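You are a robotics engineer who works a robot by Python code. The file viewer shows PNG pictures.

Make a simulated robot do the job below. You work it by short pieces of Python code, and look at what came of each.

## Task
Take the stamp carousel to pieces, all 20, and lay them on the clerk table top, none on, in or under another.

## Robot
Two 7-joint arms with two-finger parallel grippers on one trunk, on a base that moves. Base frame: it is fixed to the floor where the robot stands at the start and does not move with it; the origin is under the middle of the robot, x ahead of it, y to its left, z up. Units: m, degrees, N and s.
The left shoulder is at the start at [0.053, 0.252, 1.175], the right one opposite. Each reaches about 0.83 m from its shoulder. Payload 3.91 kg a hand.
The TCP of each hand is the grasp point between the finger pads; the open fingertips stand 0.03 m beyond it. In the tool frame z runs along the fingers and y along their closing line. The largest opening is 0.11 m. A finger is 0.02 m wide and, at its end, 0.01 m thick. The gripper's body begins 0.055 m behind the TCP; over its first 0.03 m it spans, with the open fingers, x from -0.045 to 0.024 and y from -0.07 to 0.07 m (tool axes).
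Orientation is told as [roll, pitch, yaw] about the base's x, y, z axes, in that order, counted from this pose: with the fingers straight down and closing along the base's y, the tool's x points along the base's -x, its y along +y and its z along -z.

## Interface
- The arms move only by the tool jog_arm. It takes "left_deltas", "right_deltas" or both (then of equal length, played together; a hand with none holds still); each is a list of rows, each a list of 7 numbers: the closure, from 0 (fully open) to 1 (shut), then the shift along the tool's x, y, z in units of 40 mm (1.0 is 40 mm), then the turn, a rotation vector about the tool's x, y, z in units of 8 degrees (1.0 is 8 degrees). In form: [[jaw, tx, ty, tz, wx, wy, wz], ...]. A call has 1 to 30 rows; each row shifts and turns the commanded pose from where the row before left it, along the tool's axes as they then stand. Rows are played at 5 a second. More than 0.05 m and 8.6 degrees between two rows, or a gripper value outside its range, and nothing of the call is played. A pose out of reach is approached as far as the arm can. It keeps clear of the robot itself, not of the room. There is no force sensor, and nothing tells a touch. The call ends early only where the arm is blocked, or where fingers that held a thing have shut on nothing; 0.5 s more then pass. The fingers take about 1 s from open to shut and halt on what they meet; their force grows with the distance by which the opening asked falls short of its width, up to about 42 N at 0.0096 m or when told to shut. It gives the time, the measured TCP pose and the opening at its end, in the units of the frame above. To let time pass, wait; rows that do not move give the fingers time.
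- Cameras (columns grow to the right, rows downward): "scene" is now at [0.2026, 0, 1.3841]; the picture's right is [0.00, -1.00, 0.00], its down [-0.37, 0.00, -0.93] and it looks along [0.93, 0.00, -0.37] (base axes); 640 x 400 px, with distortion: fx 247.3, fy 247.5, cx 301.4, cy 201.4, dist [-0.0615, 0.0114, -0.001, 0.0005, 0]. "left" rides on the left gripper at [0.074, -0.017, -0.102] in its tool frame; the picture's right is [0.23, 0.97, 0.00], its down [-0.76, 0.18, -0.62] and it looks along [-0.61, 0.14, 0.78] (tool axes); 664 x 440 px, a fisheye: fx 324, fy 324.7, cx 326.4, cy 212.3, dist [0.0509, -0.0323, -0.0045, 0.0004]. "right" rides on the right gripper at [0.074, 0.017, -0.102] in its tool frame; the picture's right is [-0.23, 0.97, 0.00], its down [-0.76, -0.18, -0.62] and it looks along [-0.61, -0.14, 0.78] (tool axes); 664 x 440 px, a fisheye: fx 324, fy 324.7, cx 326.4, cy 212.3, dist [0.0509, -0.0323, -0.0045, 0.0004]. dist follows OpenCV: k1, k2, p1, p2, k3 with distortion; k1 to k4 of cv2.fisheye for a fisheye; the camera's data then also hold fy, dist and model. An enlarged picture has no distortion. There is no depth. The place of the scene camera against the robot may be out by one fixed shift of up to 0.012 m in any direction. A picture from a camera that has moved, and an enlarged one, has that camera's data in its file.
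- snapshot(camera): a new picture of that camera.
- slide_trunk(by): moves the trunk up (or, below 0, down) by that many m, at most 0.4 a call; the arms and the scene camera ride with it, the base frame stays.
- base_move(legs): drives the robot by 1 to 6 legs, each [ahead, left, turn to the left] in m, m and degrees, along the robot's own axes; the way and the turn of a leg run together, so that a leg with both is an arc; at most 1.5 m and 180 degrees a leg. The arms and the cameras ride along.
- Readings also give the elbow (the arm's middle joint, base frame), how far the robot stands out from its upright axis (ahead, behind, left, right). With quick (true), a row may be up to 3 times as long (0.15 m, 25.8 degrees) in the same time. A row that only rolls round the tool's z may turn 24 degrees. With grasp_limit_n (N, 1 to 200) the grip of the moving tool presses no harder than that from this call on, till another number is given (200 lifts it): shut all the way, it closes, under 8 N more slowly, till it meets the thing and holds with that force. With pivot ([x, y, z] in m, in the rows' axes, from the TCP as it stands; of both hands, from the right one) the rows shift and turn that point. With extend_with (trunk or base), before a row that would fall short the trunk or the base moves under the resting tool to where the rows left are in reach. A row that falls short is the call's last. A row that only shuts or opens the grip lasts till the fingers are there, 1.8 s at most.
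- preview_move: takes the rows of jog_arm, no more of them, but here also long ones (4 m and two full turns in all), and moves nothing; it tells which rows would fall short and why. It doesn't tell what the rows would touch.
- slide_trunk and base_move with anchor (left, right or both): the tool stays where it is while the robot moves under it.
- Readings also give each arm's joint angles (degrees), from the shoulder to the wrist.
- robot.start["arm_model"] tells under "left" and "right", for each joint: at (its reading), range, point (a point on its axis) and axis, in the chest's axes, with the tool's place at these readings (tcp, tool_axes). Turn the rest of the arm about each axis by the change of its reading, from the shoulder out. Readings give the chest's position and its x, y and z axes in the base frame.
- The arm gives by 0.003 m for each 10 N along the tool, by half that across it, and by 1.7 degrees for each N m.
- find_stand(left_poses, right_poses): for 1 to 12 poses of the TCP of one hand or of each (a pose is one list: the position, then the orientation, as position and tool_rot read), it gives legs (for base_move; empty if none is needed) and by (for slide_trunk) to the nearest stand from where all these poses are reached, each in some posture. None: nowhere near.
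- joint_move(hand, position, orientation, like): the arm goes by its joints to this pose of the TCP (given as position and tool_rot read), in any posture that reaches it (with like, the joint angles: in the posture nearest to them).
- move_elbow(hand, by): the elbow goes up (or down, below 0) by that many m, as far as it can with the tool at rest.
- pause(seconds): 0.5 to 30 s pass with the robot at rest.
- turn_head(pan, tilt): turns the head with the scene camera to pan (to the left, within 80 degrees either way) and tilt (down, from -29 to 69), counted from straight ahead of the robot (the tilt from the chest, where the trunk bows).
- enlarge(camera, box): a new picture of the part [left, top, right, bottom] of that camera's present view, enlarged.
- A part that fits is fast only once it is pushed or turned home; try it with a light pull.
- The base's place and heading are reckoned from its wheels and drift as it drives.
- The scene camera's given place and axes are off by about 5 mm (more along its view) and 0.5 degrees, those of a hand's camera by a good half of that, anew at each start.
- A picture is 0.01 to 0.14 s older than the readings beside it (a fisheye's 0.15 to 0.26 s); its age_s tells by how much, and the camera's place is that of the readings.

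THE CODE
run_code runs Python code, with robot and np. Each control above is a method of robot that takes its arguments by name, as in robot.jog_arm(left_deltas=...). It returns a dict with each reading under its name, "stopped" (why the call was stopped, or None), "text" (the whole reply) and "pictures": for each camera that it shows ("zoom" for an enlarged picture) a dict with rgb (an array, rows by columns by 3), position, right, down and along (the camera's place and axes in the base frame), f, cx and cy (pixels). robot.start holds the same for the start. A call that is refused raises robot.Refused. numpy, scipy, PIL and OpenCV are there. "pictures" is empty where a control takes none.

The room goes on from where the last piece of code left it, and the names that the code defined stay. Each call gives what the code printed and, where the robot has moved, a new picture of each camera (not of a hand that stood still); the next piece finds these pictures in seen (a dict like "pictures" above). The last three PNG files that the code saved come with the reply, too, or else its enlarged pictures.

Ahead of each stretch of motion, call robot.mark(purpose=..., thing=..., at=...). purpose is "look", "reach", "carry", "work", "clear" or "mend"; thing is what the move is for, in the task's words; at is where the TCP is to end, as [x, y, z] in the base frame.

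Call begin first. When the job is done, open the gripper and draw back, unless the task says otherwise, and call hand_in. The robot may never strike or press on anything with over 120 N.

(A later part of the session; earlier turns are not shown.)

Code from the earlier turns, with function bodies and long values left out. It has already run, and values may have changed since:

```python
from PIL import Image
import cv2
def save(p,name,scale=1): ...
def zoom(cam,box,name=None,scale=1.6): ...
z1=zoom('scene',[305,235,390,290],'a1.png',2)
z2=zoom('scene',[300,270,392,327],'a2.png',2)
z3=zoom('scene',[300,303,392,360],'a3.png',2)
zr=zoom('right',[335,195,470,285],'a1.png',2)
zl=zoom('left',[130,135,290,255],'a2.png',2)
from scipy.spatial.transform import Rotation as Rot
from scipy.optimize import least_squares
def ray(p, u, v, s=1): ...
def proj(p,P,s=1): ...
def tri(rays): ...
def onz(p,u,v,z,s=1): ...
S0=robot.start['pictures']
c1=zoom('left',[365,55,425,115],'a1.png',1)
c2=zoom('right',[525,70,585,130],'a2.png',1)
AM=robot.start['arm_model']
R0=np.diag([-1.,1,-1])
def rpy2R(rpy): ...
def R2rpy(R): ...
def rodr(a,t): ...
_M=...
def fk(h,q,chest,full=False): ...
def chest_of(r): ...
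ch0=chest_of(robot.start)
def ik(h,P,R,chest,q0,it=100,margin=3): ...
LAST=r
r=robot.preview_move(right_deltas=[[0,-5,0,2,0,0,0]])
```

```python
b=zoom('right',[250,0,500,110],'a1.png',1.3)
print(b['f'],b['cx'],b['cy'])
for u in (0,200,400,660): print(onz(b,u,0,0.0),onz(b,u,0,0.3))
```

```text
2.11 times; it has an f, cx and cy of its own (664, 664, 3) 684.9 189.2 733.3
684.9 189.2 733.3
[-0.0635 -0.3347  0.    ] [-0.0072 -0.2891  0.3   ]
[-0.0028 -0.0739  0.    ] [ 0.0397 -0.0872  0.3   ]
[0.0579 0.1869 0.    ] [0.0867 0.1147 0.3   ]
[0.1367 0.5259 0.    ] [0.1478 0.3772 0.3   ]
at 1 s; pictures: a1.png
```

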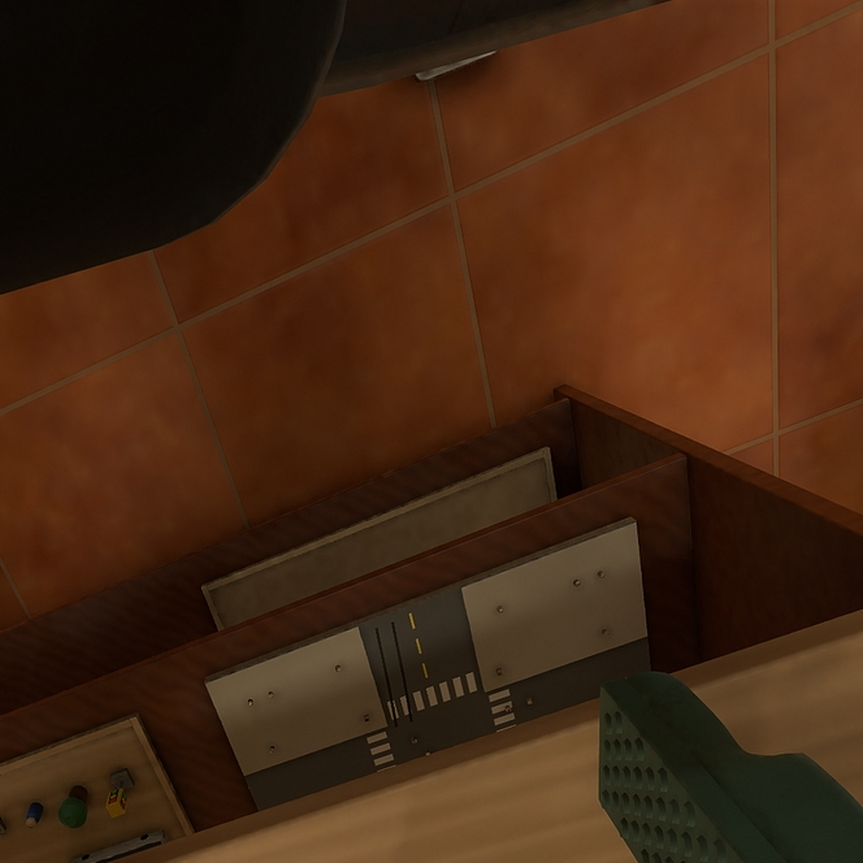

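```python
for z in (0,0.15,0.3,0.6,0.85): print(z,onz(b,325,95,z,1.3),onz(b,425,82,z,1.3),onz(b,495,54,z,1.3),onz(b,665,0,z,1.3))
def Rz(d): return Rot.from_euler('z',d,degrees=True).as_matrix()
def chest_at(x,y,hd,dz=0):
    return Rz(hd)@ch0[0]+np.array([x,y,dz]),Rz(hd)@ch0[1]
C=np.array([0.653,-0.098,0])
for ahead,side in [(0.45,0.0),(0.43,-0.03),(0.48,-0.03)]:
    hd=7.7
    bpos=C-Rz(hd)@np.array([ahead,side,0]);ch=chest_at(bpos[0],bpos[1],hd)
    print('stand',bpos)
    for h in ('right','left'):
        for rel in [(0.14,0,0.995),(0.11,0,1.095),(-0.14,0,0.995),(-0.11,0,1.095),(0,0,1.25),(0,0,0.89),(0.05,-0.4 if h=='right' else 0.28,0.92),(-0.12,-0.4 if h=='right' else 0.28,0.92)]:
            P=C+Rz(hd)@np.array(rel)
            q,e=ik(h,P,rpy2R([0,0,hd]),ch,robot.start[h+'_joint angles'])
            print(h,rel,q.round(0),round(e,4),fk(h,q,ch,True)[2][3])
```

```text
0 [ 0.082  -0.0211  0.    ] [0.0964 0.0851 0.    ] [0.0918 0.1594 0.    ] [0.0916 0.3322 0.    ]
0.15 [ 0.0937 -0.0337  0.15  ] [0.1064 0.0605 0.15  ] [0.1024 0.1264 0.15  ] [0.1022 0.2797 0.15  ]
0.3 [ 0.1054 -0.0463  0.3   ] [0.1165 0.0359 0.3   ] [0.113  0.0934 0.3   ] [0.1128 0.2272 0.3   ]
0.6 [ 0.1288 -0.0715  0.6   ] [ 0.1367 -0.0133  0.6   ] [0.1342 0.0275 0.6   ] [0.134  0.1222 0.6   ]
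0.85 [ 0.1483 -0.0926  0.85  ] [ 0.1534 -0.0543  0.85  ] [ 0.1518 -0.0275  0.85  ] [0.1517 0.0347 0.85  ]
stand [ 0.2071 -0.1583  0.    ]
right (0.14, 0, 0.995) [ 108.    1.  -78.   56. -101.   97. -126.] 0.0 [ 0.6198 -0.3337  1.1527]
right (0.11, 0, 1.095) [ 117.    3.  -76.   63.  -93.  105. -120.] 0.0 [ 0.6214 -0.3468  1.2072]
right (-0.14, 0, 0.995) [105.  13. -81. 123. -93. 100. -71.] 0.0 [ 0.6248 -0.4003  1.1337]
right (-0.11, 0, 1.095) [115.  12. -72. 114. -80. 106. -76.] 0.0 [ 0.6268 -0.3958  1.1939]
right (0, 0, 1.25) [ 136.    7.  -75.   77.  -70.  112. -104.] 0.0001 [ 0.5952 -0.3745  1.3153]
right (0, 0, 0.89) [  94.   13.  -84.   94. -108.   93. -100.] 0.0 [ 0.6112 -0.4038  1.0722]
right (0.05, -0.4, 0.92) [  88.   62.  -68.   95. -101.   91. -149.] 0.0 [ 0.4978 -0.6567  1.1094]
right (-0.12, -0.4, 0.92) [  71.   89.  -61.  131.  -99.   81. -137.] 0.0001 [ 0.3722 -0.7251  1.1631]
left (0.14, 0, 0.995) [118.   1. -99.  56. 100. -86.  54.] 0.0 [0.5579 0.1216 1.2023]
left (0.11, 0, 1.095) [128.   4. -95.  63. 105. -94.  59.] 0.0 [0.5469 0.1366 1.2584]
left (-0.14, 0, 0.995) [ 130.   12. -102.  123.  100.  -74.  108.] 0.0 [0.537  0.1808 1.2641]
left (-0.11, 0, 1.095) [137.  15. -93. 114. 113. -83.  98.] 0.0 [0.5168 0.1939 1.3083]
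left (0, 0, 1.25) [ 144.    9.  -86.   76.  119. -104.   73.] 0.0 [0.5045 0.157  1.3494]
left (0, 0, 0.89) [ 114.   11. -107.   94.   90.  -73.   83.] 0.0001 [0.5502 0.1784 1.1716]
left (0.05, 0.28, 0.92) [ 113.   51. -101.  101.   88.  -79.   50.] 0.0 [0.4231 0.3684 1.1696]
left (-0.12, 0.28, 0.92) [ 114.   69. -106.  138.   79.  -80.   70.] 0.0001 [0.3298 0.4163 1.1695]
stand [ 0.2229 -0.1259  0.    ]
right (0.14, 0, 0.995) [ 106.    9.  -77.   69. -100.   99. -122.] 0.0 [ 0.6409 -0.3454  1.1437]
right (0.11, 0, 1.095) [ 116.   10.  -74.   74.  -92.  106. -116.] 0.0 [ 0.6419 -0.3546  1.1998]
right (-0.14, 0, 0.995) [104.  17. -81. 130. -92. 100. -68.] 0.0 [ 0.6392 -0.3936  1.1302]
right (-0.11, 0, 1.095) [114.  16. -70. 122. -78. 107. -72.] 0.0 [ 0.642  -0.3901  1.1916]
right (0, 0, 1.25) [ 136.   13.  -74.   85.  -67.  112. -100.] 0.0 [ 0.6125 -0.3769  1.3141]
right (0, 0, 0.89) [  93.   19.  -83.  103. -109.   94.  -98.] 0.0 [ 0.6229 -0.4049  1.0661]
right (0.05, -0.4, 0.92) [  86.   68.  -67.   98. -100.   90. -152.] 0.0 [ 0.4897 -0.6434  1.1172]
right (-0.12, -0.4, 0.92) [  71.   96.  -64.  131.  -97.   76. -143.] 0.0001 [ 0.3564 -0.6986  1.1902]
left (0.14, 0, 0.995) [119.  -1. -99.  58. 100. -85.  58.] 0.0 [0.5741 0.1388 1.2051]
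left (0.11, 0, 1.095) [129.   1. -95.  64. 106. -93.  63.] 0.0 [0.5633 0.1519 1.2622]
left (-0.14, 0, 0.995) [ 131.    5. -102.  121.  101.  -72.  112.] 0.0 [0.5574 0.1757 1.2739]
left (-0.11, 0, 1.095) [139.   9. -93. 113. 114. -82. 101.] 0.0001 [0.5368 0.1942 1.3177]
left (0, 0, 1.25) [ 145.    5.  -86.   76.  120. -103.   76.] 0.0 [0.5202 0.1675 1.3554]
left (0, 0, 0.89) [ 115.    6. -108.   94.   90.  -72.   87.] 0.0001 [0.5714 0.1842 1.1753]
left (0.05, 0.28, 0.92) [ 114.   50. -102.  106.   87.  -79.   57.] 0.0 [0.4463 0.3952 1.1715]
left (-0.12, 0.28, 0.92) [ 114.   64. -106.  141.   78.  -80.   78.] 0.0053 [0.3735 0.4381 1.1684]
stand [ 0.1733 -0.1326  0.    ]
right (0.14, 0, 0.995) [ 109.    1.  -78.   48. -101.   96. -134.] 0.0 [ 0.5864 -0.3082  1.1577]
right (0.11, 0, 1.095) [ 118.    4.  -76.   57.  -93.  104. -127.] 0.0 [ 0.5883 -0.3274  1.2105]
right (-0.14, 0, 0.995) [103.  19. -78. 122. -94. 102. -78.] 0.0 [ 0.5877 -0.41    1.1226]
right (-0.11, 0, 1.095) [113.  17. -70. 113. -82. 108. -82.] 0.0 [ 0.5925 -0.4004  1.1841]
right (0, 0, 1.25) [ 137.   10.  -77.   73.  -71.  112. -111.] 0.0 [ 0.5622 -0.3656  1.3157]
right (0, 0, 0.89) [  94.   16.  -82.   91. -108.   93. -107.] 0.0 [ 0.5767 -0.397   1.0719]
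right (0.05, -0.4, 0.92) [  91.   59.  -69.   85. -101.   91. -157.] 0.0 [ 0.4774 -0.6204  1.112 ]
right (-0.12, -0.4, 0.92) [  75.   87.  -64.  123.  -98.   82. -144.] 0.0 [ 0.3466 -0.6971  1.1583]
left (0.14, 0, 0.995) [116. -12. -99.  30. 100. -88.  42.] 0.0 [0.5211 0.0693 1.1898]
left (0.11, 0, 1.095) [127.  -6. -95.  44. 105. -95.  50.] 0.0002 [0.5166 0.1011 1.25  ]
left (-0.14, 0, 0.995) [ 128.    8. -102.  113.  101.  -75.  103.] 0.0001 [0.5101 0.1831 1.2584]
left (-0.11, 0, 1.095) [136.  10. -94. 105. 112. -85.  93.] 0.0 [0.4933 0.1913 1.3026]
left (0, 0, 1.25) [ 143.    1.  -88.   63.  117. -106.   67.] 0.0 [0.4793 0.1387 1.3446]
left (0, 0, 0.89) [ 113.    5. -107.   83.   92.  -74.   78.] 0.0 [0.5231 0.1685 1.166 ]
left (0.05, 0.28, 0.92) [ 113.   44. -101.   94.   89.  -79.   50.] 0.0 [0.4218 0.367  1.169 ]
left (-0.12, 0.28, 0.92) [ 115.   61. -106.  132.   81.  -79.   73.] 0.0 [0.3419 0.4231 1.1726]
at 1 s; pictures: none, as the robot has not moved
```

```python
d=Rz(-3.8)@np.array([0.2044+0.0013,-0.1385-0.0055,0])
robot.mark(purpose='reach',thing='stamp carousel',at=[0.543,0.0,1.286])
r=robot.base_move(legs=[[float(d[0]),float(d[1]),7.8]])
print(r['text']);LAST=r
```

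```text
time: 7.2
left_position: [0.5168, 0.0072, 1.2851]
left_tool_rot: [-0.1, 0.0, 6.5]
left_grip_width: 0.1101
left_joint angles: [150.5, 27.1, -80.6, 101.0, 129.7, -107.0, 83.1]
left_elbow: [0.4282, 0.2802, 1.3697]
right_position: [0.4495, -0.2486, 1.2276]
right_tool_rot: [0.1, -0.1, 6.4]
right_grip_width: 0.11
right_joint angles: [127.8, 32.5, -51.0, 128.4, -47.2, 115.2, -69.4]
right_elbow: [0.5504, -0.496, 1.2699]
trunk travel left (down, up): [-0.435, 0.08]
robot x, y, heading: [0.1754, -0.1278, 6.3]
stands out: [0.409, 0.28, 0.443, 0.487]
chest position: [0.2109, -0.1227, 1.182]
chest axes: [[0.9158, 0.1026, -0.3883], [-0.1114, 0.9938, 0.0], [0.3859, 0.0432, 0.9215]]
head pan, tilt: [0.0, 21.6]
stopped in leg 1: the robot was blocked (the scanner: something stands in the base's way); the commanded pose is now the measured one
at 7 s; pictures: scene, right, left
```

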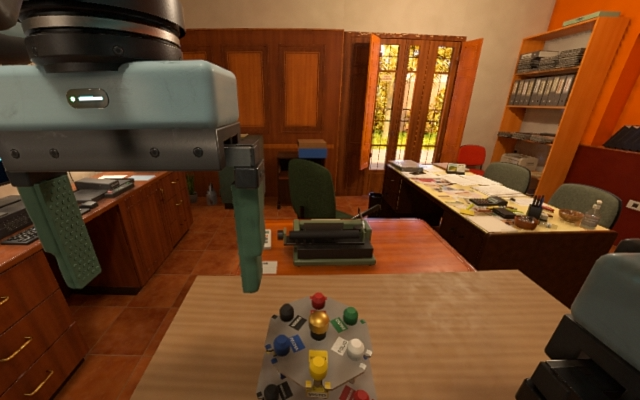

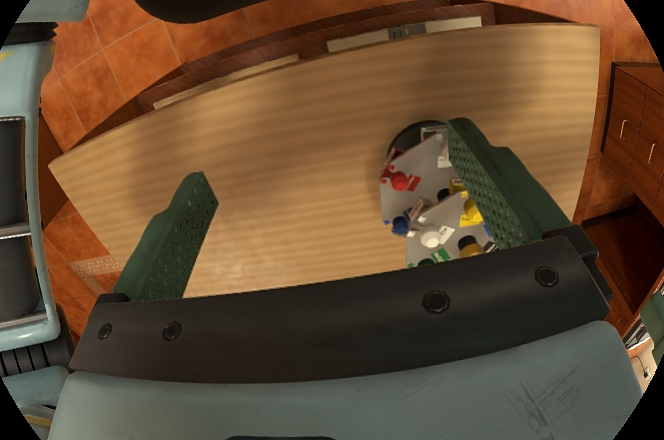

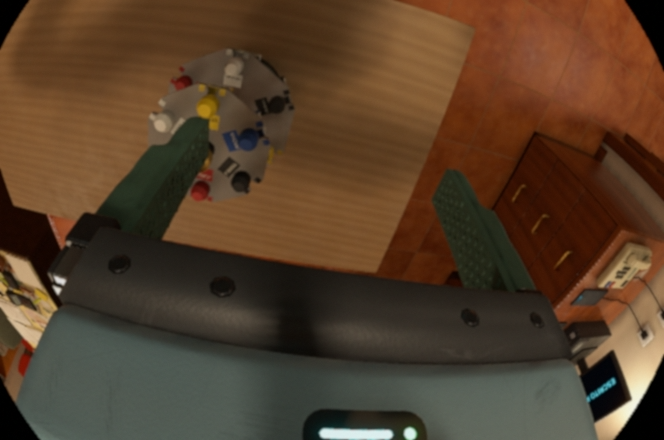

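```python
S1=dict(seen);ST1=LAST
y1=zoom('scene',[250,285,390,400],'a1.png',2)
y2=zoom('right',[375,150,500,275],'a2.png',1.6)
y3=zoom('left',[140,40,300,205],'a3.png',1.6)
```

```text
3.21 times; it has an f, cx and cy of its own (397, 640, 3) 792.9 257.4 -270.2
4.64 times; it has an f, cx and cy of its own (664, 664, 3) 1502.7 -227.1 330.8
3.23 times; it has an f, cx and cy of its own (664, 664, 3) 1048.1 747.4 687.3
at 7 s; pictures: a1.png, a2.png, a3.png
```

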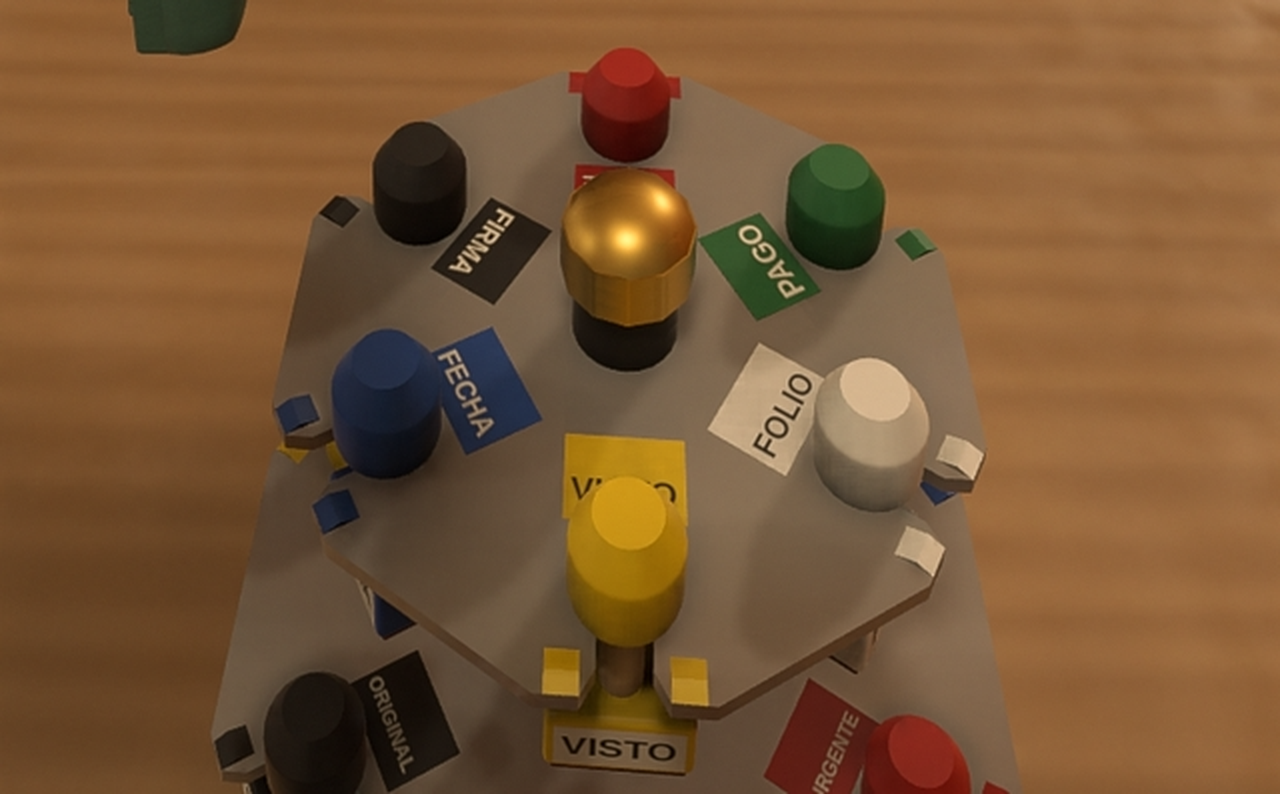

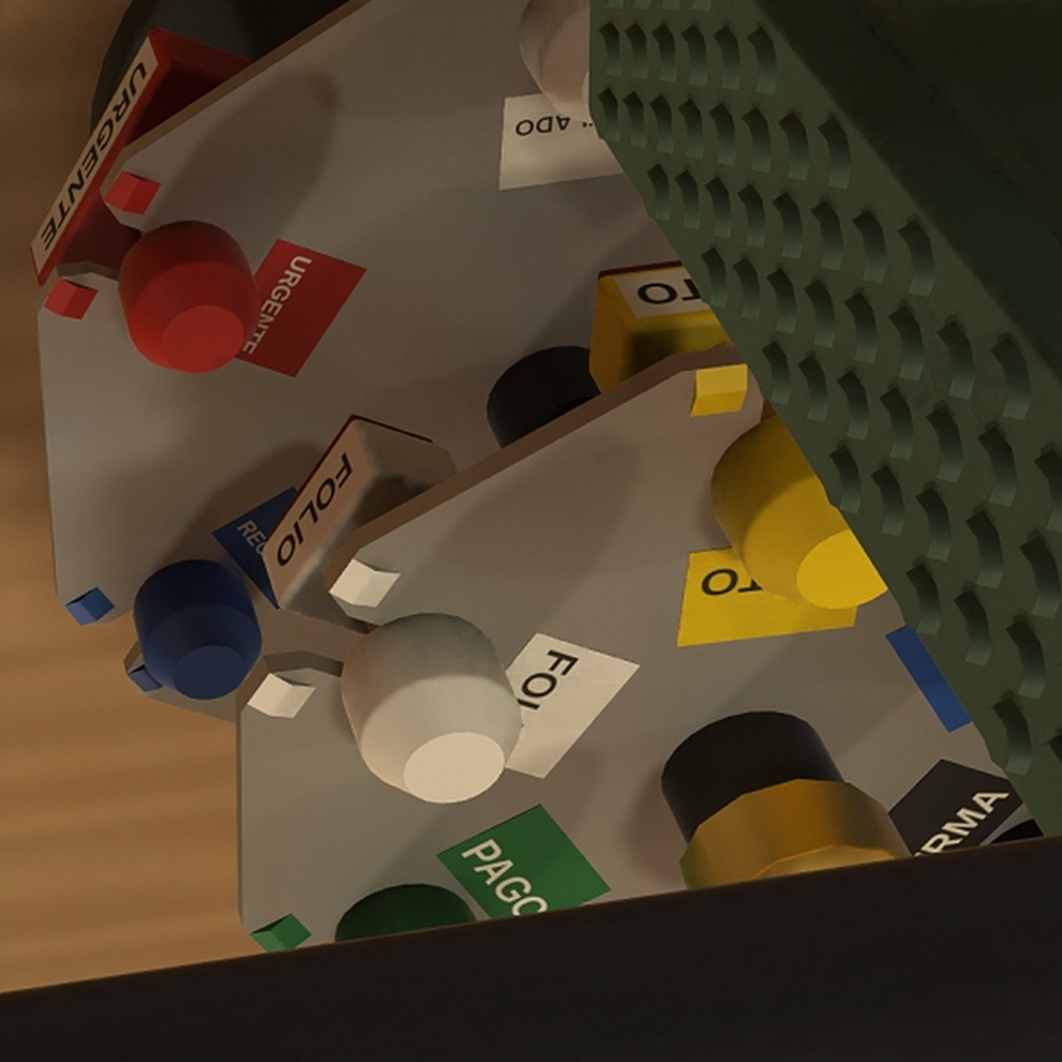

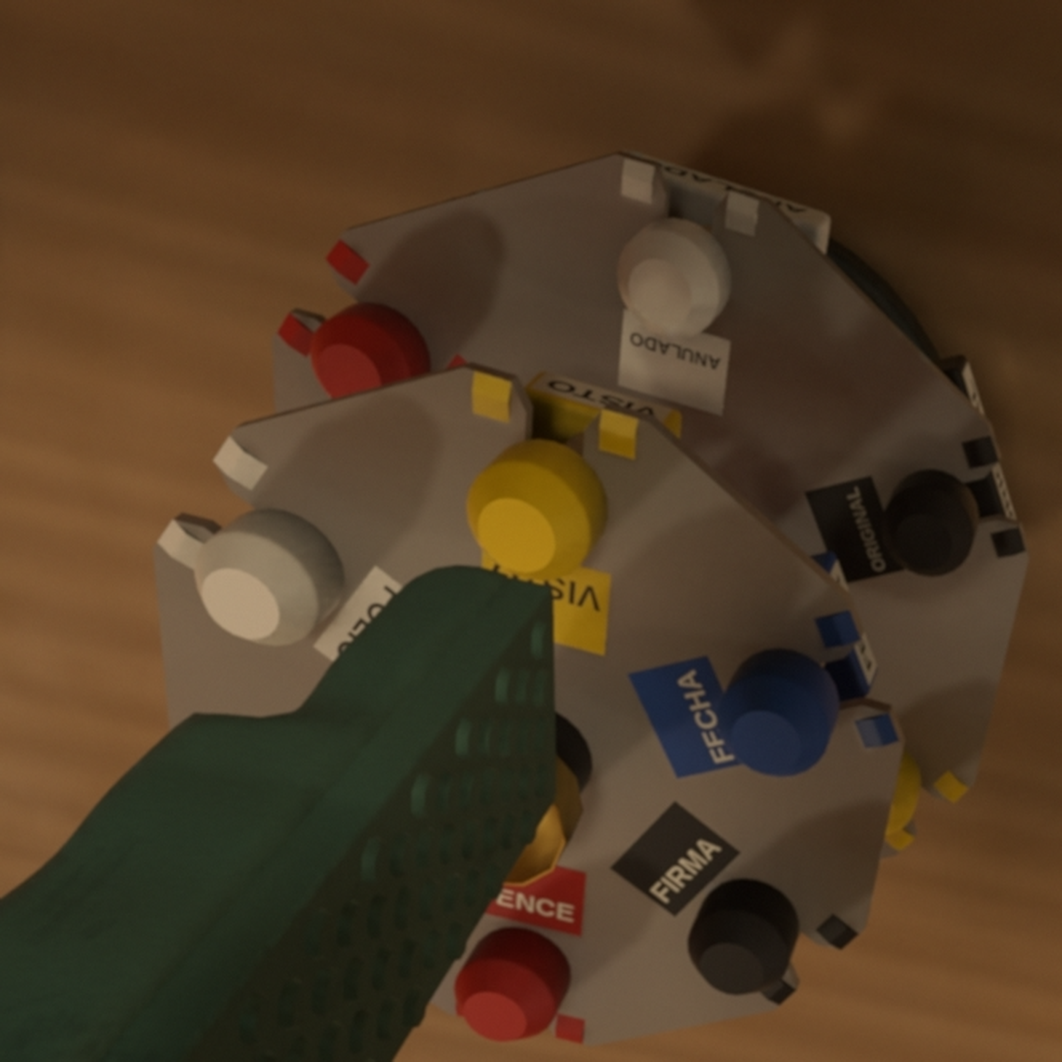

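```python
def parse(s):
    out=[]
    for it in s.split(';'):
        it=it.split()
        if it: out.append((it[0],float(it[1]),float(it[2])))
    return out
OBS=[] # (pic,cam,stage,scale,list)
def addobs(p,cam,stage,s,txt): OBS.append((p,cam,stage,s,parse(txt)))
addobs(z1,'scene',0,2,"U0t 548 78;U5t 897 168;U4t 1026 390;U3t 726 529;U2t 314 408;U1t 265 182;U2b+ 273 615;U2b- 173 523;U3b- 654 741;U3b+ 831 736;U4b- 1108 593;U4b+ 1139 498;U5b- 1017 285;U1b+ 138 304;U1o- 367 277;U1i- 472 308;U1i+ 417 389;U1o+ 307 358;U4i+ 822 405;U4i- 777 496;U4o- 900 532;U5o+ 778 267;U5o- 892 343;U5i- 812 380;U2i- 425 415;U2i+ 535 502;U2o+ 440 546;U3i- 575 515;U3o- 600 598")
addobs(z2,'scene',0,2,"L1t 178 146;L4t 1075 452;L3t 712 665;L2t 226 478;L2b- 96 572;L2b+ 182 674;L4b+ 1174 536;L4b- 1149 640;L1b+ 70 249;L4i+ 888 435;L4i- 852 538;L4o- 962 576;L2i- 327 452;L2i+ 421 550;L2o+ 333 598;L3i- 577 610;L3i+ 735 605;L3o- 599 705")
addobs(z3,'scene',0,2,"L3t 705 214;L3b- 640 411;L3b+ 797 405")
addobs(zr,'right',0,2,"L3b- 660 678;L3b+ 522 705;L2b+ 1049 755;L2b- 1122 816;L4b- 207 911;L3t 626 843;L3i+ 555 881;L3i- 693 859;L3o+ 543 817")
addobs(zl,'left',0,2,"L2b+ 843 589;L2b- 897 669;U2b+ 620 899;U2b- 689 982;L1t 796 958;L1b+ 897 905;L2i+ 665 644;L2i- 724 724;L2o+ 729 622;U2i+ 418 956;U2o+ 495 934")
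addobs(y1,'scene',1,2,"U0t 626 67;U5t 836 166;U4t 875 390;U3t 628 513;U2t 384 359;U1t 418 143;U1b+ 338 210;U5b- 915 243;U4b+ 960 456;U4b- 920 549;U3b+ 689 680;U3b- 561 671;U2b+ 336 510;U2b- 297 413;U1o- 494 198;U1i- 551 231;U1i+ 494 303;U1o+ 432 267;U5o+ 759 213;U5i+ 699 241;U5i- 758 319;U5o- 821 290;U4i+ 760 344;U4i- 708 428;U4o- 783 474;U3i- 566 434;U3i+ 685 441;U2i- 494 328;U2i+ 542 418;U2o+ 467 453;L2i- 417 651;L2i+ 459 752;L2o+ 391 790;L4i+ 809 679;L4i- 765 775;L2b- 234 747")
addobs(y2,'right',1,1.6,"L4t 203 338;L5t 209 672;U4t 454 767;L4b- 133 192;L4b+ 71 299;L5b- 89 605;U4b- 365 582;U4b+ 281 695;U5b- 281 934;U3b+ 719 390;L4o- 277 240;L4i- 366 269;L4i+ 295 377;L3o+ 505 98;L3i+ 500 189;U3o+ 692 552;U3i+ 678 646;U3i- 854 626;U4o- 536 633;U4i- 640 665;U4i+ 544 778;U5o- 437 854;U5i- 540 804;U5i+ 611 889;U2i+ 886 635;U2i- 950 731;U1i+ 942 759")
addobs(y3,'left',1,1.6,"U3t 516 535;U4t 241 604;U2t 766 740;U1t 729 968;U0t 494 1016;L3t 660 288;L3b+ 639 181;L3b- 742 213;L4b- 347 261;L4b+ 297 334;U3b+ 492 396;U3b- 619 434;U4b- 240 462;U2b+ 837 629;U2b- 876 731;U1b+ 836 931;U0b+ 570 1028;L2b+ 980 452;L2b- 1008 542;L1b+ 951 787;U2i+ 630 673;U2o+ 708 657;U2i- 678 777;U1i+ 676 801;U1i- 612 865;U1o- 674 915;U1o+ 739 852;U3i- 605 654;U3o- 611 574;L3i+ 619 382;L3i- 723 414;L3o- 730 341;L2i+ 807 491;L2o+ 871 477;U0i+ 585 872;U0o+ 581 935")
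addobs(c1,'left',0,1,"NL 339 355");addobs(c2,'right',0,1,"NL 301 376")
c3=zoom('left',[445,5,500,60],None);c4=zoom('right',[575,5,620,50],None);c5=zoom('left',[350,245,400,295]);c6=zoom('scene',[175,262,220,290]);c7=zoom('scene',[495,256,540,284]);c8=zoom('right',[30,145,70,185])
def sheet(ps,name,cols=3):
    W=max(p['rgb'].shape[1] for p in ps);H=max(p['rgb'].shape[0] for p in ps)
    rows=(len(ps)+cols-1)//cols
    im=np.zeros((H*rows,W*cols,3),np.uint8)
    for i,p in enumerate(ps):
        a=p['rgb'];im[(i//cols)*H:(i//cols)*H+a.shape[0],(i%cols)*W:(i%cols)*W+a.shape[1]]=a
    Image.fromarray(im).save(name)
sheet([c3,c4],'a1.png',2);sheet([c5,c8],'a2.png',2);sheet([c6,c7],'a3.png',2)
```

```text
6.97 times; it has an f, cx and cy of its own (664, 664, 3) 2258.7 -905.8 1848.5
3.71 times; it has an f, cx and cy of its own (664, 664, 3) 1200.5 -1267.0 1424.7
7.65 times; it has an f, cx and cy of its own (664, 664, 3) 2477.0 -50.0 -119.7
13.42 times; it has an f, cx and cy of its own (397, 640, 3) 3318.5 1741.7 -822.4
12.42 times; it has an f, cx and cy of its own (397, 640, 3) 3072.3 -2497.7 -699.9
6.86 times; it has an f, cx and cy of its own (664, 664, 3) 2221.6 2856.4 772.0
at 7 s; pictures: a1.png, a2.png, a3.png
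```

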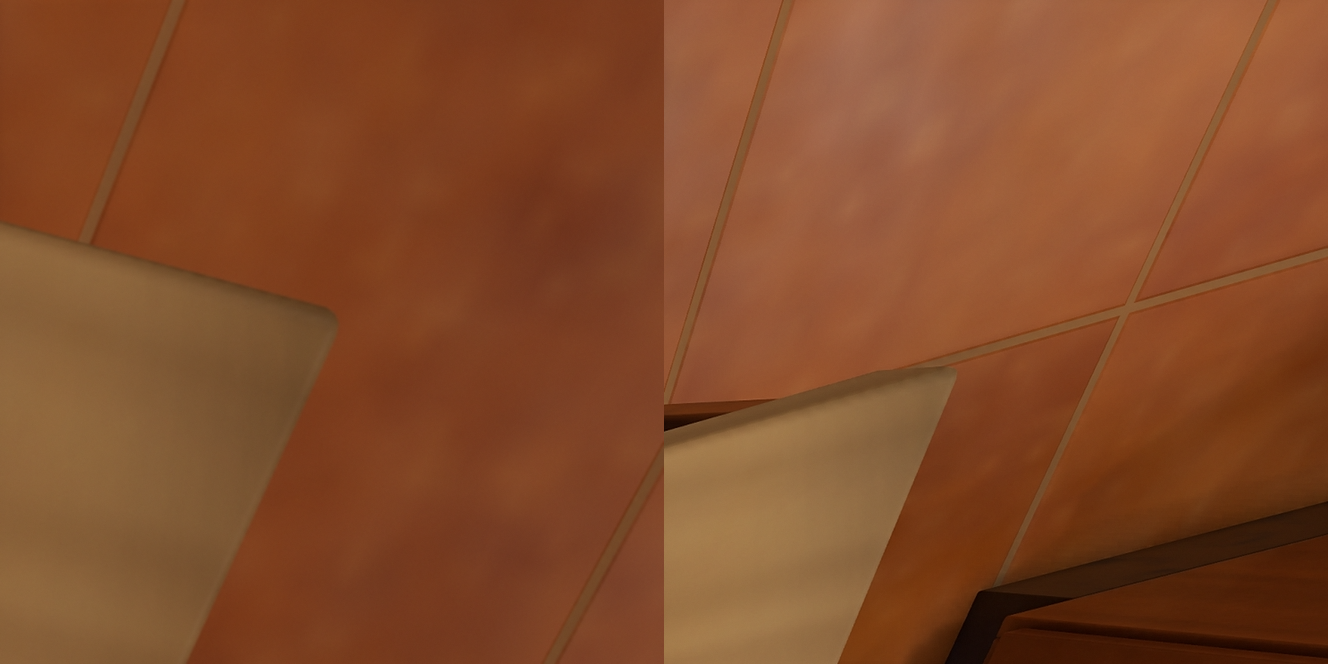

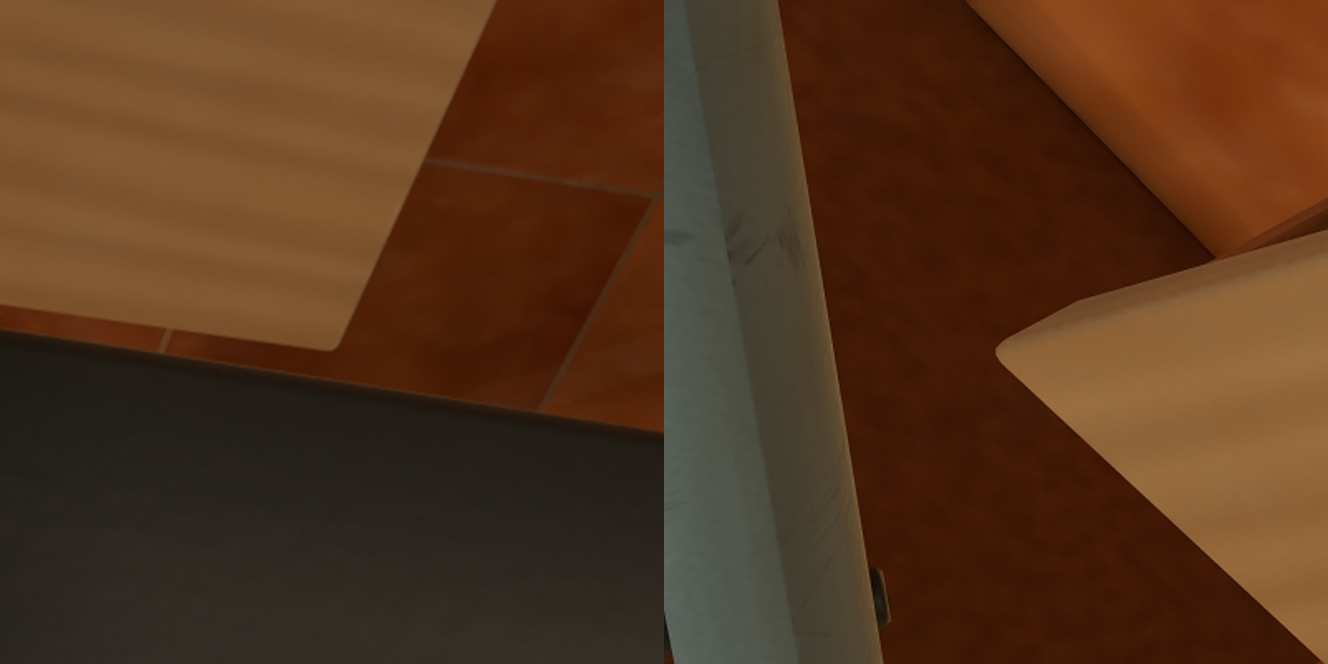

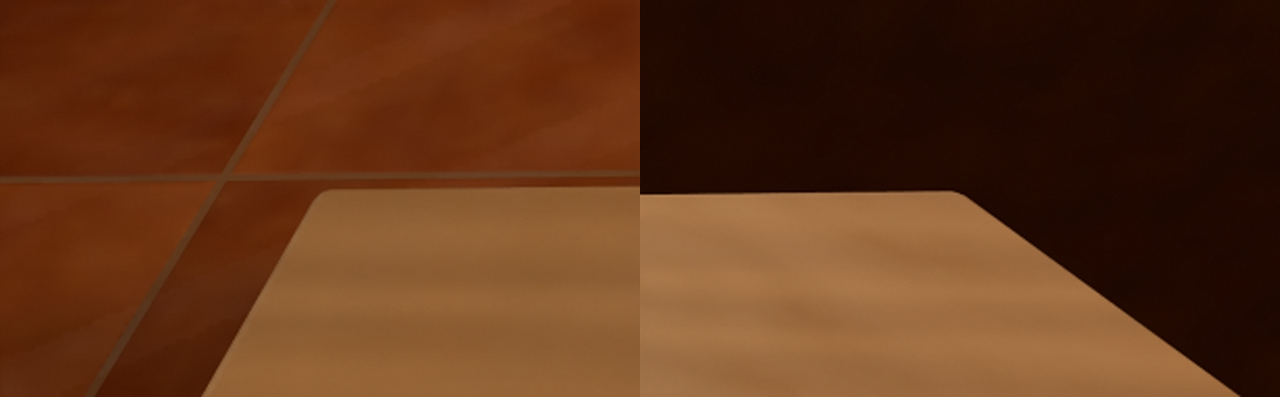

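```python
addobs(c3,'left',1,1,"NL 337 320");addobs(c4,'right',1,1,"NL 292 373");addobs(c5,'left',1,1,"FL 338 350");addobs(c8,'right',1,1,"NR 332 354");addobs(c6,'scene',1,1,"FL 320 191");addobs(c7,'scene',1,1,"FR 320 192")
addobs(S0['scene'],'scene',0,2,"FL 437 505;FR 953 467")
for p,u,v in [(c1,449,217),(c4,462,308),(c2,294,451),(c5,654,198),(c6,222,178)]: print(onz(p,u,v,0))
PAR=dict(cx=0.653,cy=-0.098,Uz=1.057,Lz=0.96,Uth=3.,Lth=3.,Urk=0.06,Lrk=0.086,hk=0.025,drb=0.017,tb=0.012,hb=0.001,dli=0.035,dlo=0.015,wl=0.012,
 tx=0.402,ty=0.226,tth=7.7,tL=1.08,tD=0.6,tz=0.856,ox=0,oy=0,oth=0)
PRI=dict(ox=0.01,oy=0.01,oth=1.0)
for c,sp,sr in (('scene',0.008,0.5),('left',0.003,0.3),('right',0.003,0.3)):
    for i in range(3):
        PAR[c+'p%d'%i]=0.;PRI[c+'p%d'%i]=sp*(1.5 if i==2 else 1);PAR[c+'r%d'%i]=0.;PRI[c+'r%d'%i]=sr
def corr(p,cam,X=None,stage=1):
    X=X or PAR
    q=dict(p);A=np.stack([p['right'],p['down'],p['along']],1)
    pos=np.array(p['position'])+A@np.array([X[cam+'p%d'%i] for i in range(3)])
    A=A@Rot.from_rotvec([X[cam+'r%d'%i] for i in range(3)],degrees=True).as_matrix()
    if stage==0:
        R=Rz(X['oth']);pos=R@pos+np.array([X['ox'],X['oy'],0]);A=R@A
    q['position']=pos;q['right'],q['down'],q['along']=A.T
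    return q
def feat(n,X=None):
    X=X or PAR
    if n in('NL','NR','FL','FR'):
        return np.array([X['tx'],X['ty'],X['tz']])+Rz(X['tth'])@np.array([X['tD']*(n[0]=='F'),-X['tL']*(n[1]=='R'),0])
    if n+'_x' in X: return np.array([X[n+'_x'],X[n+'_y'],X.get(n+'_z',0)])
    T=n[0];k=int(n[1]);ty=n[2];s={'+':1,'-':-1}.get(n[-1],0);rk=X[T+'rk']
    l={'t':(rk,0,X['hk']),'b':(rk+X['drb'],s*X['tb'],X['hb']),'i':(rk-X['dli'],s*X['wl'],0),'o':(rk-X['dlo'],s*X['wl'],0)}[ty]
    a=np.radians(X[T+'th']+60*k);c,sn=np.cos(a),np.sin(a)
    return np.array([X['cx']+c*l[0]-sn*l[1],X['cy']+sn*l[0]+c*l[1],X[T+'z']+l[2]])
def solve(show=True):
    keys=list(PAR)
    def res(x,det=False):
        X=dict(zip(keys,x));out=[];names=[]
        for p,cam,stage,s,L in OBS:
            q=corr(p,cam,X,stage)
            uv=proj(q,[feat(n,X) for n,_,_ in L],s)
            e=(uv-np.array([(u,v) for _,u,v in L]))/(s*p['f'])/0.001
            for j,(n,_,_) in enumerate(L):
                if len(n)==2: e[j]*=0.4
                names+= [(cam,stage,n)]*2
            out.append(e.ravel())
        out.append([X[k]/PRI[k] for k in PRI])
        return (np.concatenate(out),names) if det else np.concatenate(out)
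    so=least_squares(res,[PAR[k] for k in keys],x_scale='jac',loss='soft_l1',f_scale=2)
    sd=np.sqrt(np.diag(np.linalg.inv(so.jac.T@so.jac)))
    PAR.update(zip(keys,so.x))
    e,names=res(so.x,True)
    if show:
        print(' '.join('%s=%.4f(%.4f)'%(k,PAR[k],s) for k,s in zip(keys,sd)))
        print('rms',np.sqrt(np.mean(e**2)),[(names[i],round(e[i],1)) for i in range(len(names)) if abs(e[i])>3])
solve()
```

```text
[0.5186 0.5    0.    ]
[0.4402 1.1708 0.    ]
[0.8632 0.8877 0.    ]
[1.6082 0.9885 0.    ]
[2.0028 1.0607 0.    ]
cx=0.6551(0.0052) cy=-0.1000(0.0024) Uz=1.0609(0.0062) Lz=0.9628(0.0077) Uth=2.6724(0.2103) Lth=2.6505(0.2165) Urk=0.0582(0.0010) Lrk=0.0782(0.0014) hk=0.0208(0.0004) drb=0.0161(0.0003) tb=0.0118(0.0002) hb=0.0001(0.0001) dli=0.0305(0.0005) dlo=0.0128(0.0003) wl=0.0124(0.0002) tx=0.4086(0.0030) ty=0.2256(0.0066) tth=7.7935(0.2129) tL=1.1021(0.0197) tD=0.5996(0.0108) tz=0.8517(0.0098) ox=0.0006(0.0031) oy=-0.0004(0.0020) oth=-0.1621(0.0809) scenep0=0.0005(0.0022) scener0=-0.2920(0.0675) scenep1=0.0003(0.0025) scener1=0.0891(0.1949) scenep2=0.0159(0.0031) scener2=-0.2521(0.0909) leftp0=0.0012(0.0026) leftr0=-0.5064(0.0709) leftp1=0.0002(0.0024) leftr1=-0.4684(0.1427) leftp2=-0.0044(0.0034) leftr2=-0.1100(0.1657) rightp0=-0.0010(0.0029) rightr0=-0.1123(0.0850) rightp1=-0.0003(0.0022) rightr1=0.0667(0.1438) rightp2=0.0022(0.0034) rightr2=-0.0645(0.1705)
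rms 0.6104167946161757 []
at 7 s; pictures: none, as the robot has not moved
```

```python
def pose(h,r=None):
    r=r or LAST
    return np.array(r[h+'_position'],float),rpy2R(r[h+'_tool_rot'])
def draw(p,pts,s=1,col=(0,255,255),im=None,line=False):
    if im is None:
        im=cv2.resize(np.ascontiguousarray(p['rgb']).astype(np.uint8),None,fx=s,fy=s,interpolation=cv2.INTER_CUBIC)
    uv=proj(p,pts,s)
    if line:
        cv2.polylines(im,[np.round(uv*8).astype(np.int32)],False,col,1,cv2.LINE_AA,3)
    else:
        for u,v in uv:
            if abs(u)<1e4 and abs(v)<1e4: cv2.drawMarker(im,(int(round(u)),int(round(v))),col,cv2.MARKER_CROSS,9,1)
    return im
ft={}
ft['right']=[zoom('right',[175,155,240,220]),zoom('right',[420,110,485,175])]
ft['left']=[zoom('left',[170,108,235,173]),zoom('left',[415,155,480,220])]
for i,h in enumerate(ft):
    P,R=pose(h)
    pts=[P+R@np.array([x,y,z]) for x in(-.01,.01) for y in(-.055,.055) for z in (0.03,0.02)]
    Image.fromarray(np.hstack([draw(corr(p,h),pts) for p in ft[h]])).save('a%d.png'%(i+1))
```

```text
7.65 times; it has an f, cx and cy of its own (664, 664, 3) 2477.0 1293.0 536.0
7.65 times; it has an f, cx and cy of its own (664, 664, 3) 2477.0 -710.1 911.7
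7.65 times; it has an f, cx and cy of its own (664, 664, 3) 2477.0 1355.0 927.8
7.65 times; it has an f, cx and cy of its own (664, 664, 3) 2477.0 -648.7 536.6
at 7 s; pictures: a1.png, a2.png
```

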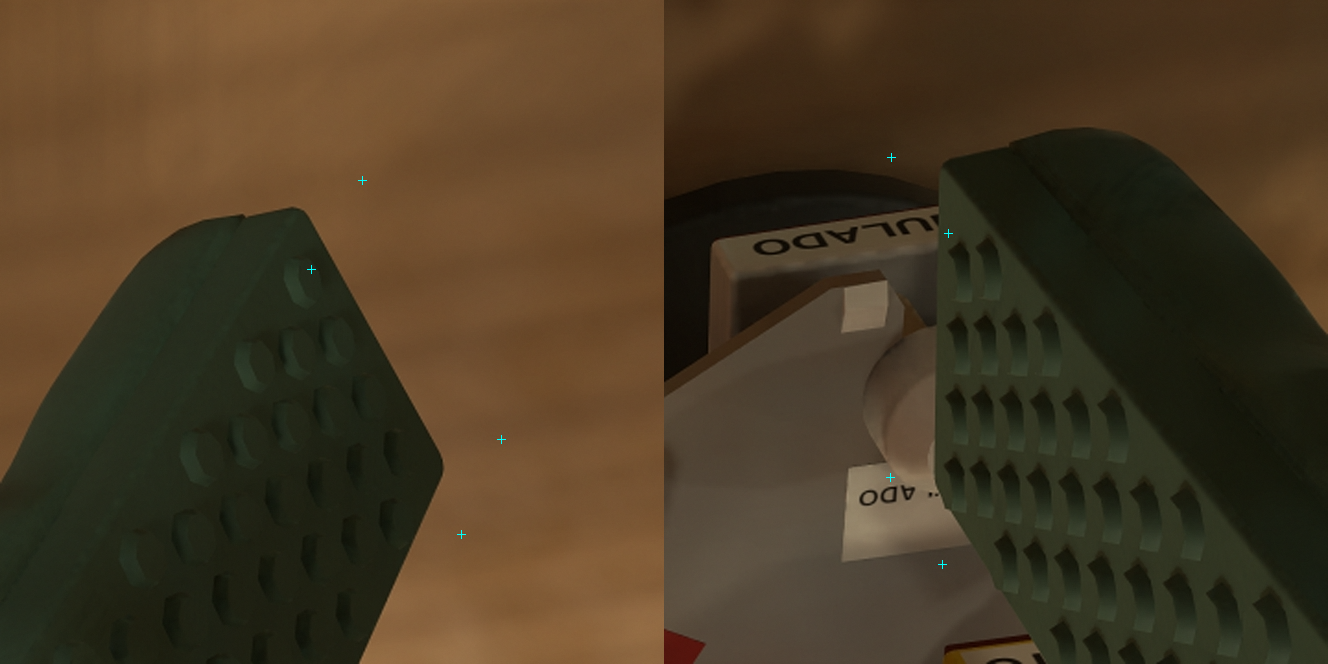

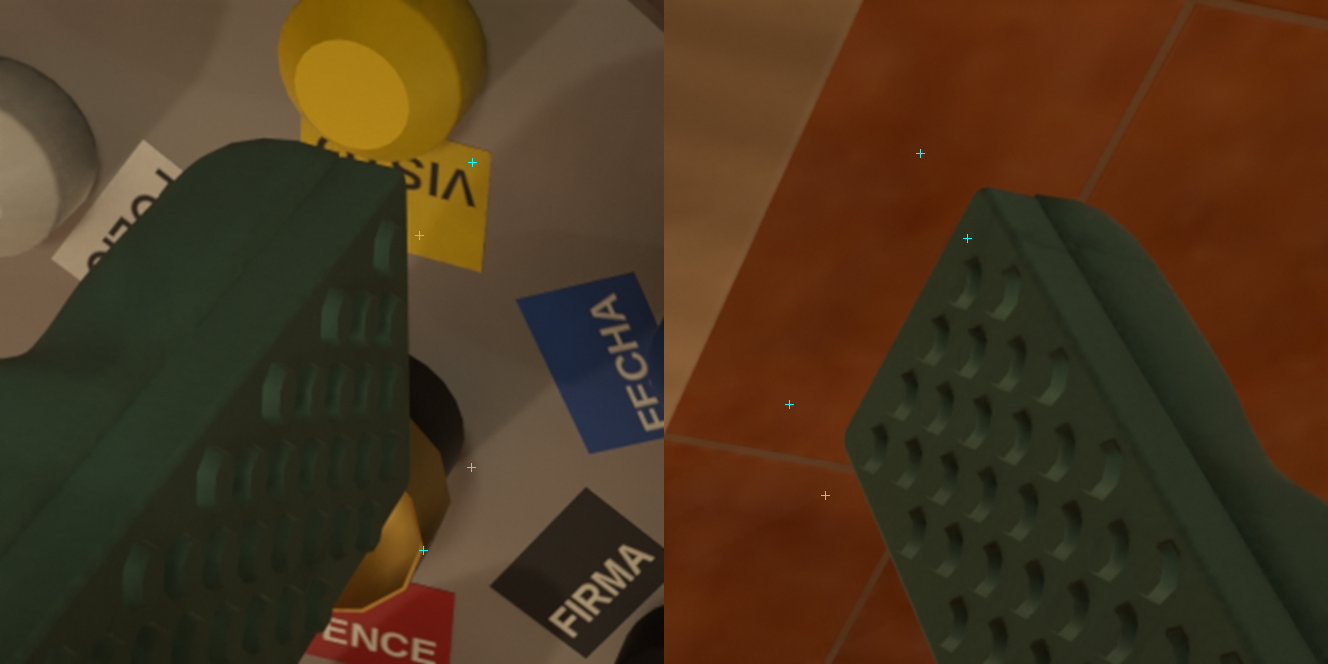

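```python
FOBS=[]
for h,L in (('right',[[(1,-1,299,206),(-1,-1,445,467)],[(1,1,277,161),(-1,1,271,486)]]),('left',[[(1,-1,404,171),(-1,-1,410,478)],[(1,1,318,186),(-1,1,179,438)]])):
    for p,l in zip(ft[h],L): FOBS.append((p,h,pose(h),l))
PAR.update(fx=0.01,fy=0.057,fz=0.029)
PRM=dict(fx=(0.01,0.001),fy=(0.056,0.002),fz=(0.03,0.002),tL=(1.1,0.005),tD=(0.6,0.004))
def solve(show=True):
    keys=list(PAR)
    def res(x,det=False):
        X=dict(zip(keys,x));out=[];names=[]
        for p,cam,stage,s,L in OBS:
            q=corr(p,cam,X,stage)
            pts=np.array([feat(n,X) for n,_,_ in L])
            uv=proj(q,pts,s)
            dist=np.linalg.norm(pts-q['position'],axis=1)
            e=(uv-np.array([(u,v) for _,u,v in L]))/(s*p['f'])/np.maximum(0.001,0.0004/dist)[:,None]
            for j,(n,_,_) in enumerate(L):
                if len(n)==2: e[j]*=0.4
                names+= [(cam,stage,n)]*2
            out.append(e.ravel())
        for p,h,(P,R),l in FOBS:
            uv=proj(corr(p,h,X),[P+R@np.array([a*X['fx'],b*X['fy'],X['fz']]) for a,b,_,_ in l])
            out.append(((uv-np.array(l)[:,2:])/p['f']/0.003).ravel());names+=[(h,'finger')]*4
        out.append([X[k]/PRI[k] for k in PRI]);out.append([(X[k]-m)/s for k,(m,s) in PRM.items()])
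        return (np.concatenate(out),names) if det else np.concatenate(out)
    so=least_squares(res,[PAR[k] for k in keys],x_scale='jac',loss='soft_l1',f_scale=2)
    sd=np.sqrt(np.diag(np.linalg.inv(so.jac.T@so.jac)))
    PAR.update(zip(keys,so.x))
    e,names=res(so.x,True)
    if show:
        print(' '.join('%s=%.4f(%.4f)'%(k,PAR[k],s) for k,s in zip(keys,sd)))
        print('rms',np.sqrt(np.mean(e**2)),[(names[i],round(e[i],1)) for i in range(len(names)) if abs(e[i])>3])
solve()
PM={'z1':(z1,'scene',0,2),'z2':(z2,'scene',0,2),'z3':(z3,'scene',0,2),'zr':(zr,'right',0,2),'zl':(zl,'left',0,2),'y1':(y1,'scene',1,2),'y2':(y2,'right',1,1.6),'y3':(y3,'left',1,1.6)}
def cp(n): p,c,st,s=PM[n];return corr(p,c,None,st)
def T3(*a): return tri([ray(cp(n),u,v,PM[n][3]) for n,u,v in a])
print('VISTO',T3(('z2',617,429),('y1',551,767)),T3(('z2',801,424),('y1',686,775),('y2',600,270)))
print('FOLIO',T3(('z2',1001,311),('y2',352,414),('y1',857,672)),T3(('z2',905,281),('y2',432,439)))
print('FECHA',T3(('z2',353,332),('zl',650,766)))
print('URG',T3(('z3',1045,432),('zr',240,702),('y2',157,28)))
print('ANUL',T3(('z3',530,587),('zr',690,522)),T3(('z3',842,575),('zr',425,574)))
print('ORIG',T3(('z3',259,463),('zr',918,567),('zl',841,453)))
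def circ(c,r,n=48): 
    a=np.linspace(0,2*np.pi,n+1);return np.array(c)+np.stack([r*np.cos(a),r*np.sin(a),0*a],1)
def overlay(q,s,circs,im=None):
    for c,r in circs: im=draw(q,circ(c,r),s,im=im,line=True)
    return im
cc=np.array([PAR['cx'],PAR['cy'],0]);ez=np.array([0,0,1.])
cs=[(cc+ez*PAR['Uz'],0.012),(cc+ez*(PAR['Uz']+0.02),0.015),(cc+ez*(PAR['Uz']+0.034),0.015),(cc+ez*PAR['Lz'],0.014),(cc+ez*PAR['tz'],0.07),(cc+ez*(PAR['tz']+0.016),0.07)]+[(feat('U%dt'%k)-ez*PAR['hk'],0.012) for k in range(6)]
Image.fromarray(overlay(cp('z1'),2,cs)).save('a1.png');Image.fromarray(overlay(cp('z3'),2,cs)).save('a2.png')
```

```text
cx=0.6542(0.0018) cy=-0.0999(0.0005) Uz=1.0606(0.0028) Lz=0.9629(0.0030) Uth=2.6309(0.1132) Lth=2.6177(0.1206) Urk=0.0579(0.0002) Lrk=0.0779(0.0002) hk=0.0207(0.0002) drb=0.0160(0.0001) tb=0.0117(0.0001) hb=0.0001(0.0001) dli=0.0304(0.0001) dlo=0.0128(0.0001) wl=0.0123(0.0001) tx=0.4088(0.0013) ty=0.2248(0.0013) tth=7.7556(0.1124) tL=1.0995(0.0036) tD=0.5983(0.0022) tz=0.8518(0.0031) ox=0.0013(0.0006) oy=-0.0006(0.0009) oth=-0.1592(0.0803) scenep0=0.0002(0.0005) scener0=-0.2958(0.0674) scenep1=0.0016(0.0019) scener1=0.1368(0.1076) scenep2=0.0166(0.0019) scener2=-0.2413(0.0628) leftp0=0.0012(0.0003) leftr0=-0.5128(0.0700) leftp1=-0.0010(0.0010) leftr1=-0.5077(0.0973) leftp2=-0.0031(0.0024) leftr2=-0.0878(0.0853) rightp0=-0.0001(0.0004) rightr0=-0.0997(0.0822) rightp1=-0.0010(0.0010) rightr1=0.0169(0.0924) rightp2=0.0030(0.0024) rightr2=-0.0534(0.0846) fx=0.0100(0.0002) fy=0.0579(0.0010) fz=0.0291(0.0017)
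rms 0.5990773225820062 []
VISTO (array([ 0.5878, -0.0894,  1.0175]), [0.3, 0.3]) (array([ 0.5894, -0.1164,  1.0171]), [0.1, 0.1, 0.2])
FOLIO (array([ 0.6125, -0.1519,  1.017 ]), [0.1, 0.2, 0.1]) (array([ 0.6188, -0.1389,  1.017 ]), [0.1, 0.1])
FECHA (array([ 0.6086, -0.0526,  1.0161]), [0.3, 0.3])
URG (array([ 0.5922, -0.1667,  0.9195]), [0.3, 0.4, 0.2])
ANUL (array([ 0.5628, -0.0791,  0.9223]), [0.2, 0.2]) (array([ 0.5655, -0.1276,  0.9212]), [0.2, 0.2])
ORIG (array([ 0.5855, -0.0387,  0.9204]), [0.6, 0.3, 0.3])
at 7 s; pictures: a1.png, a2.png
```

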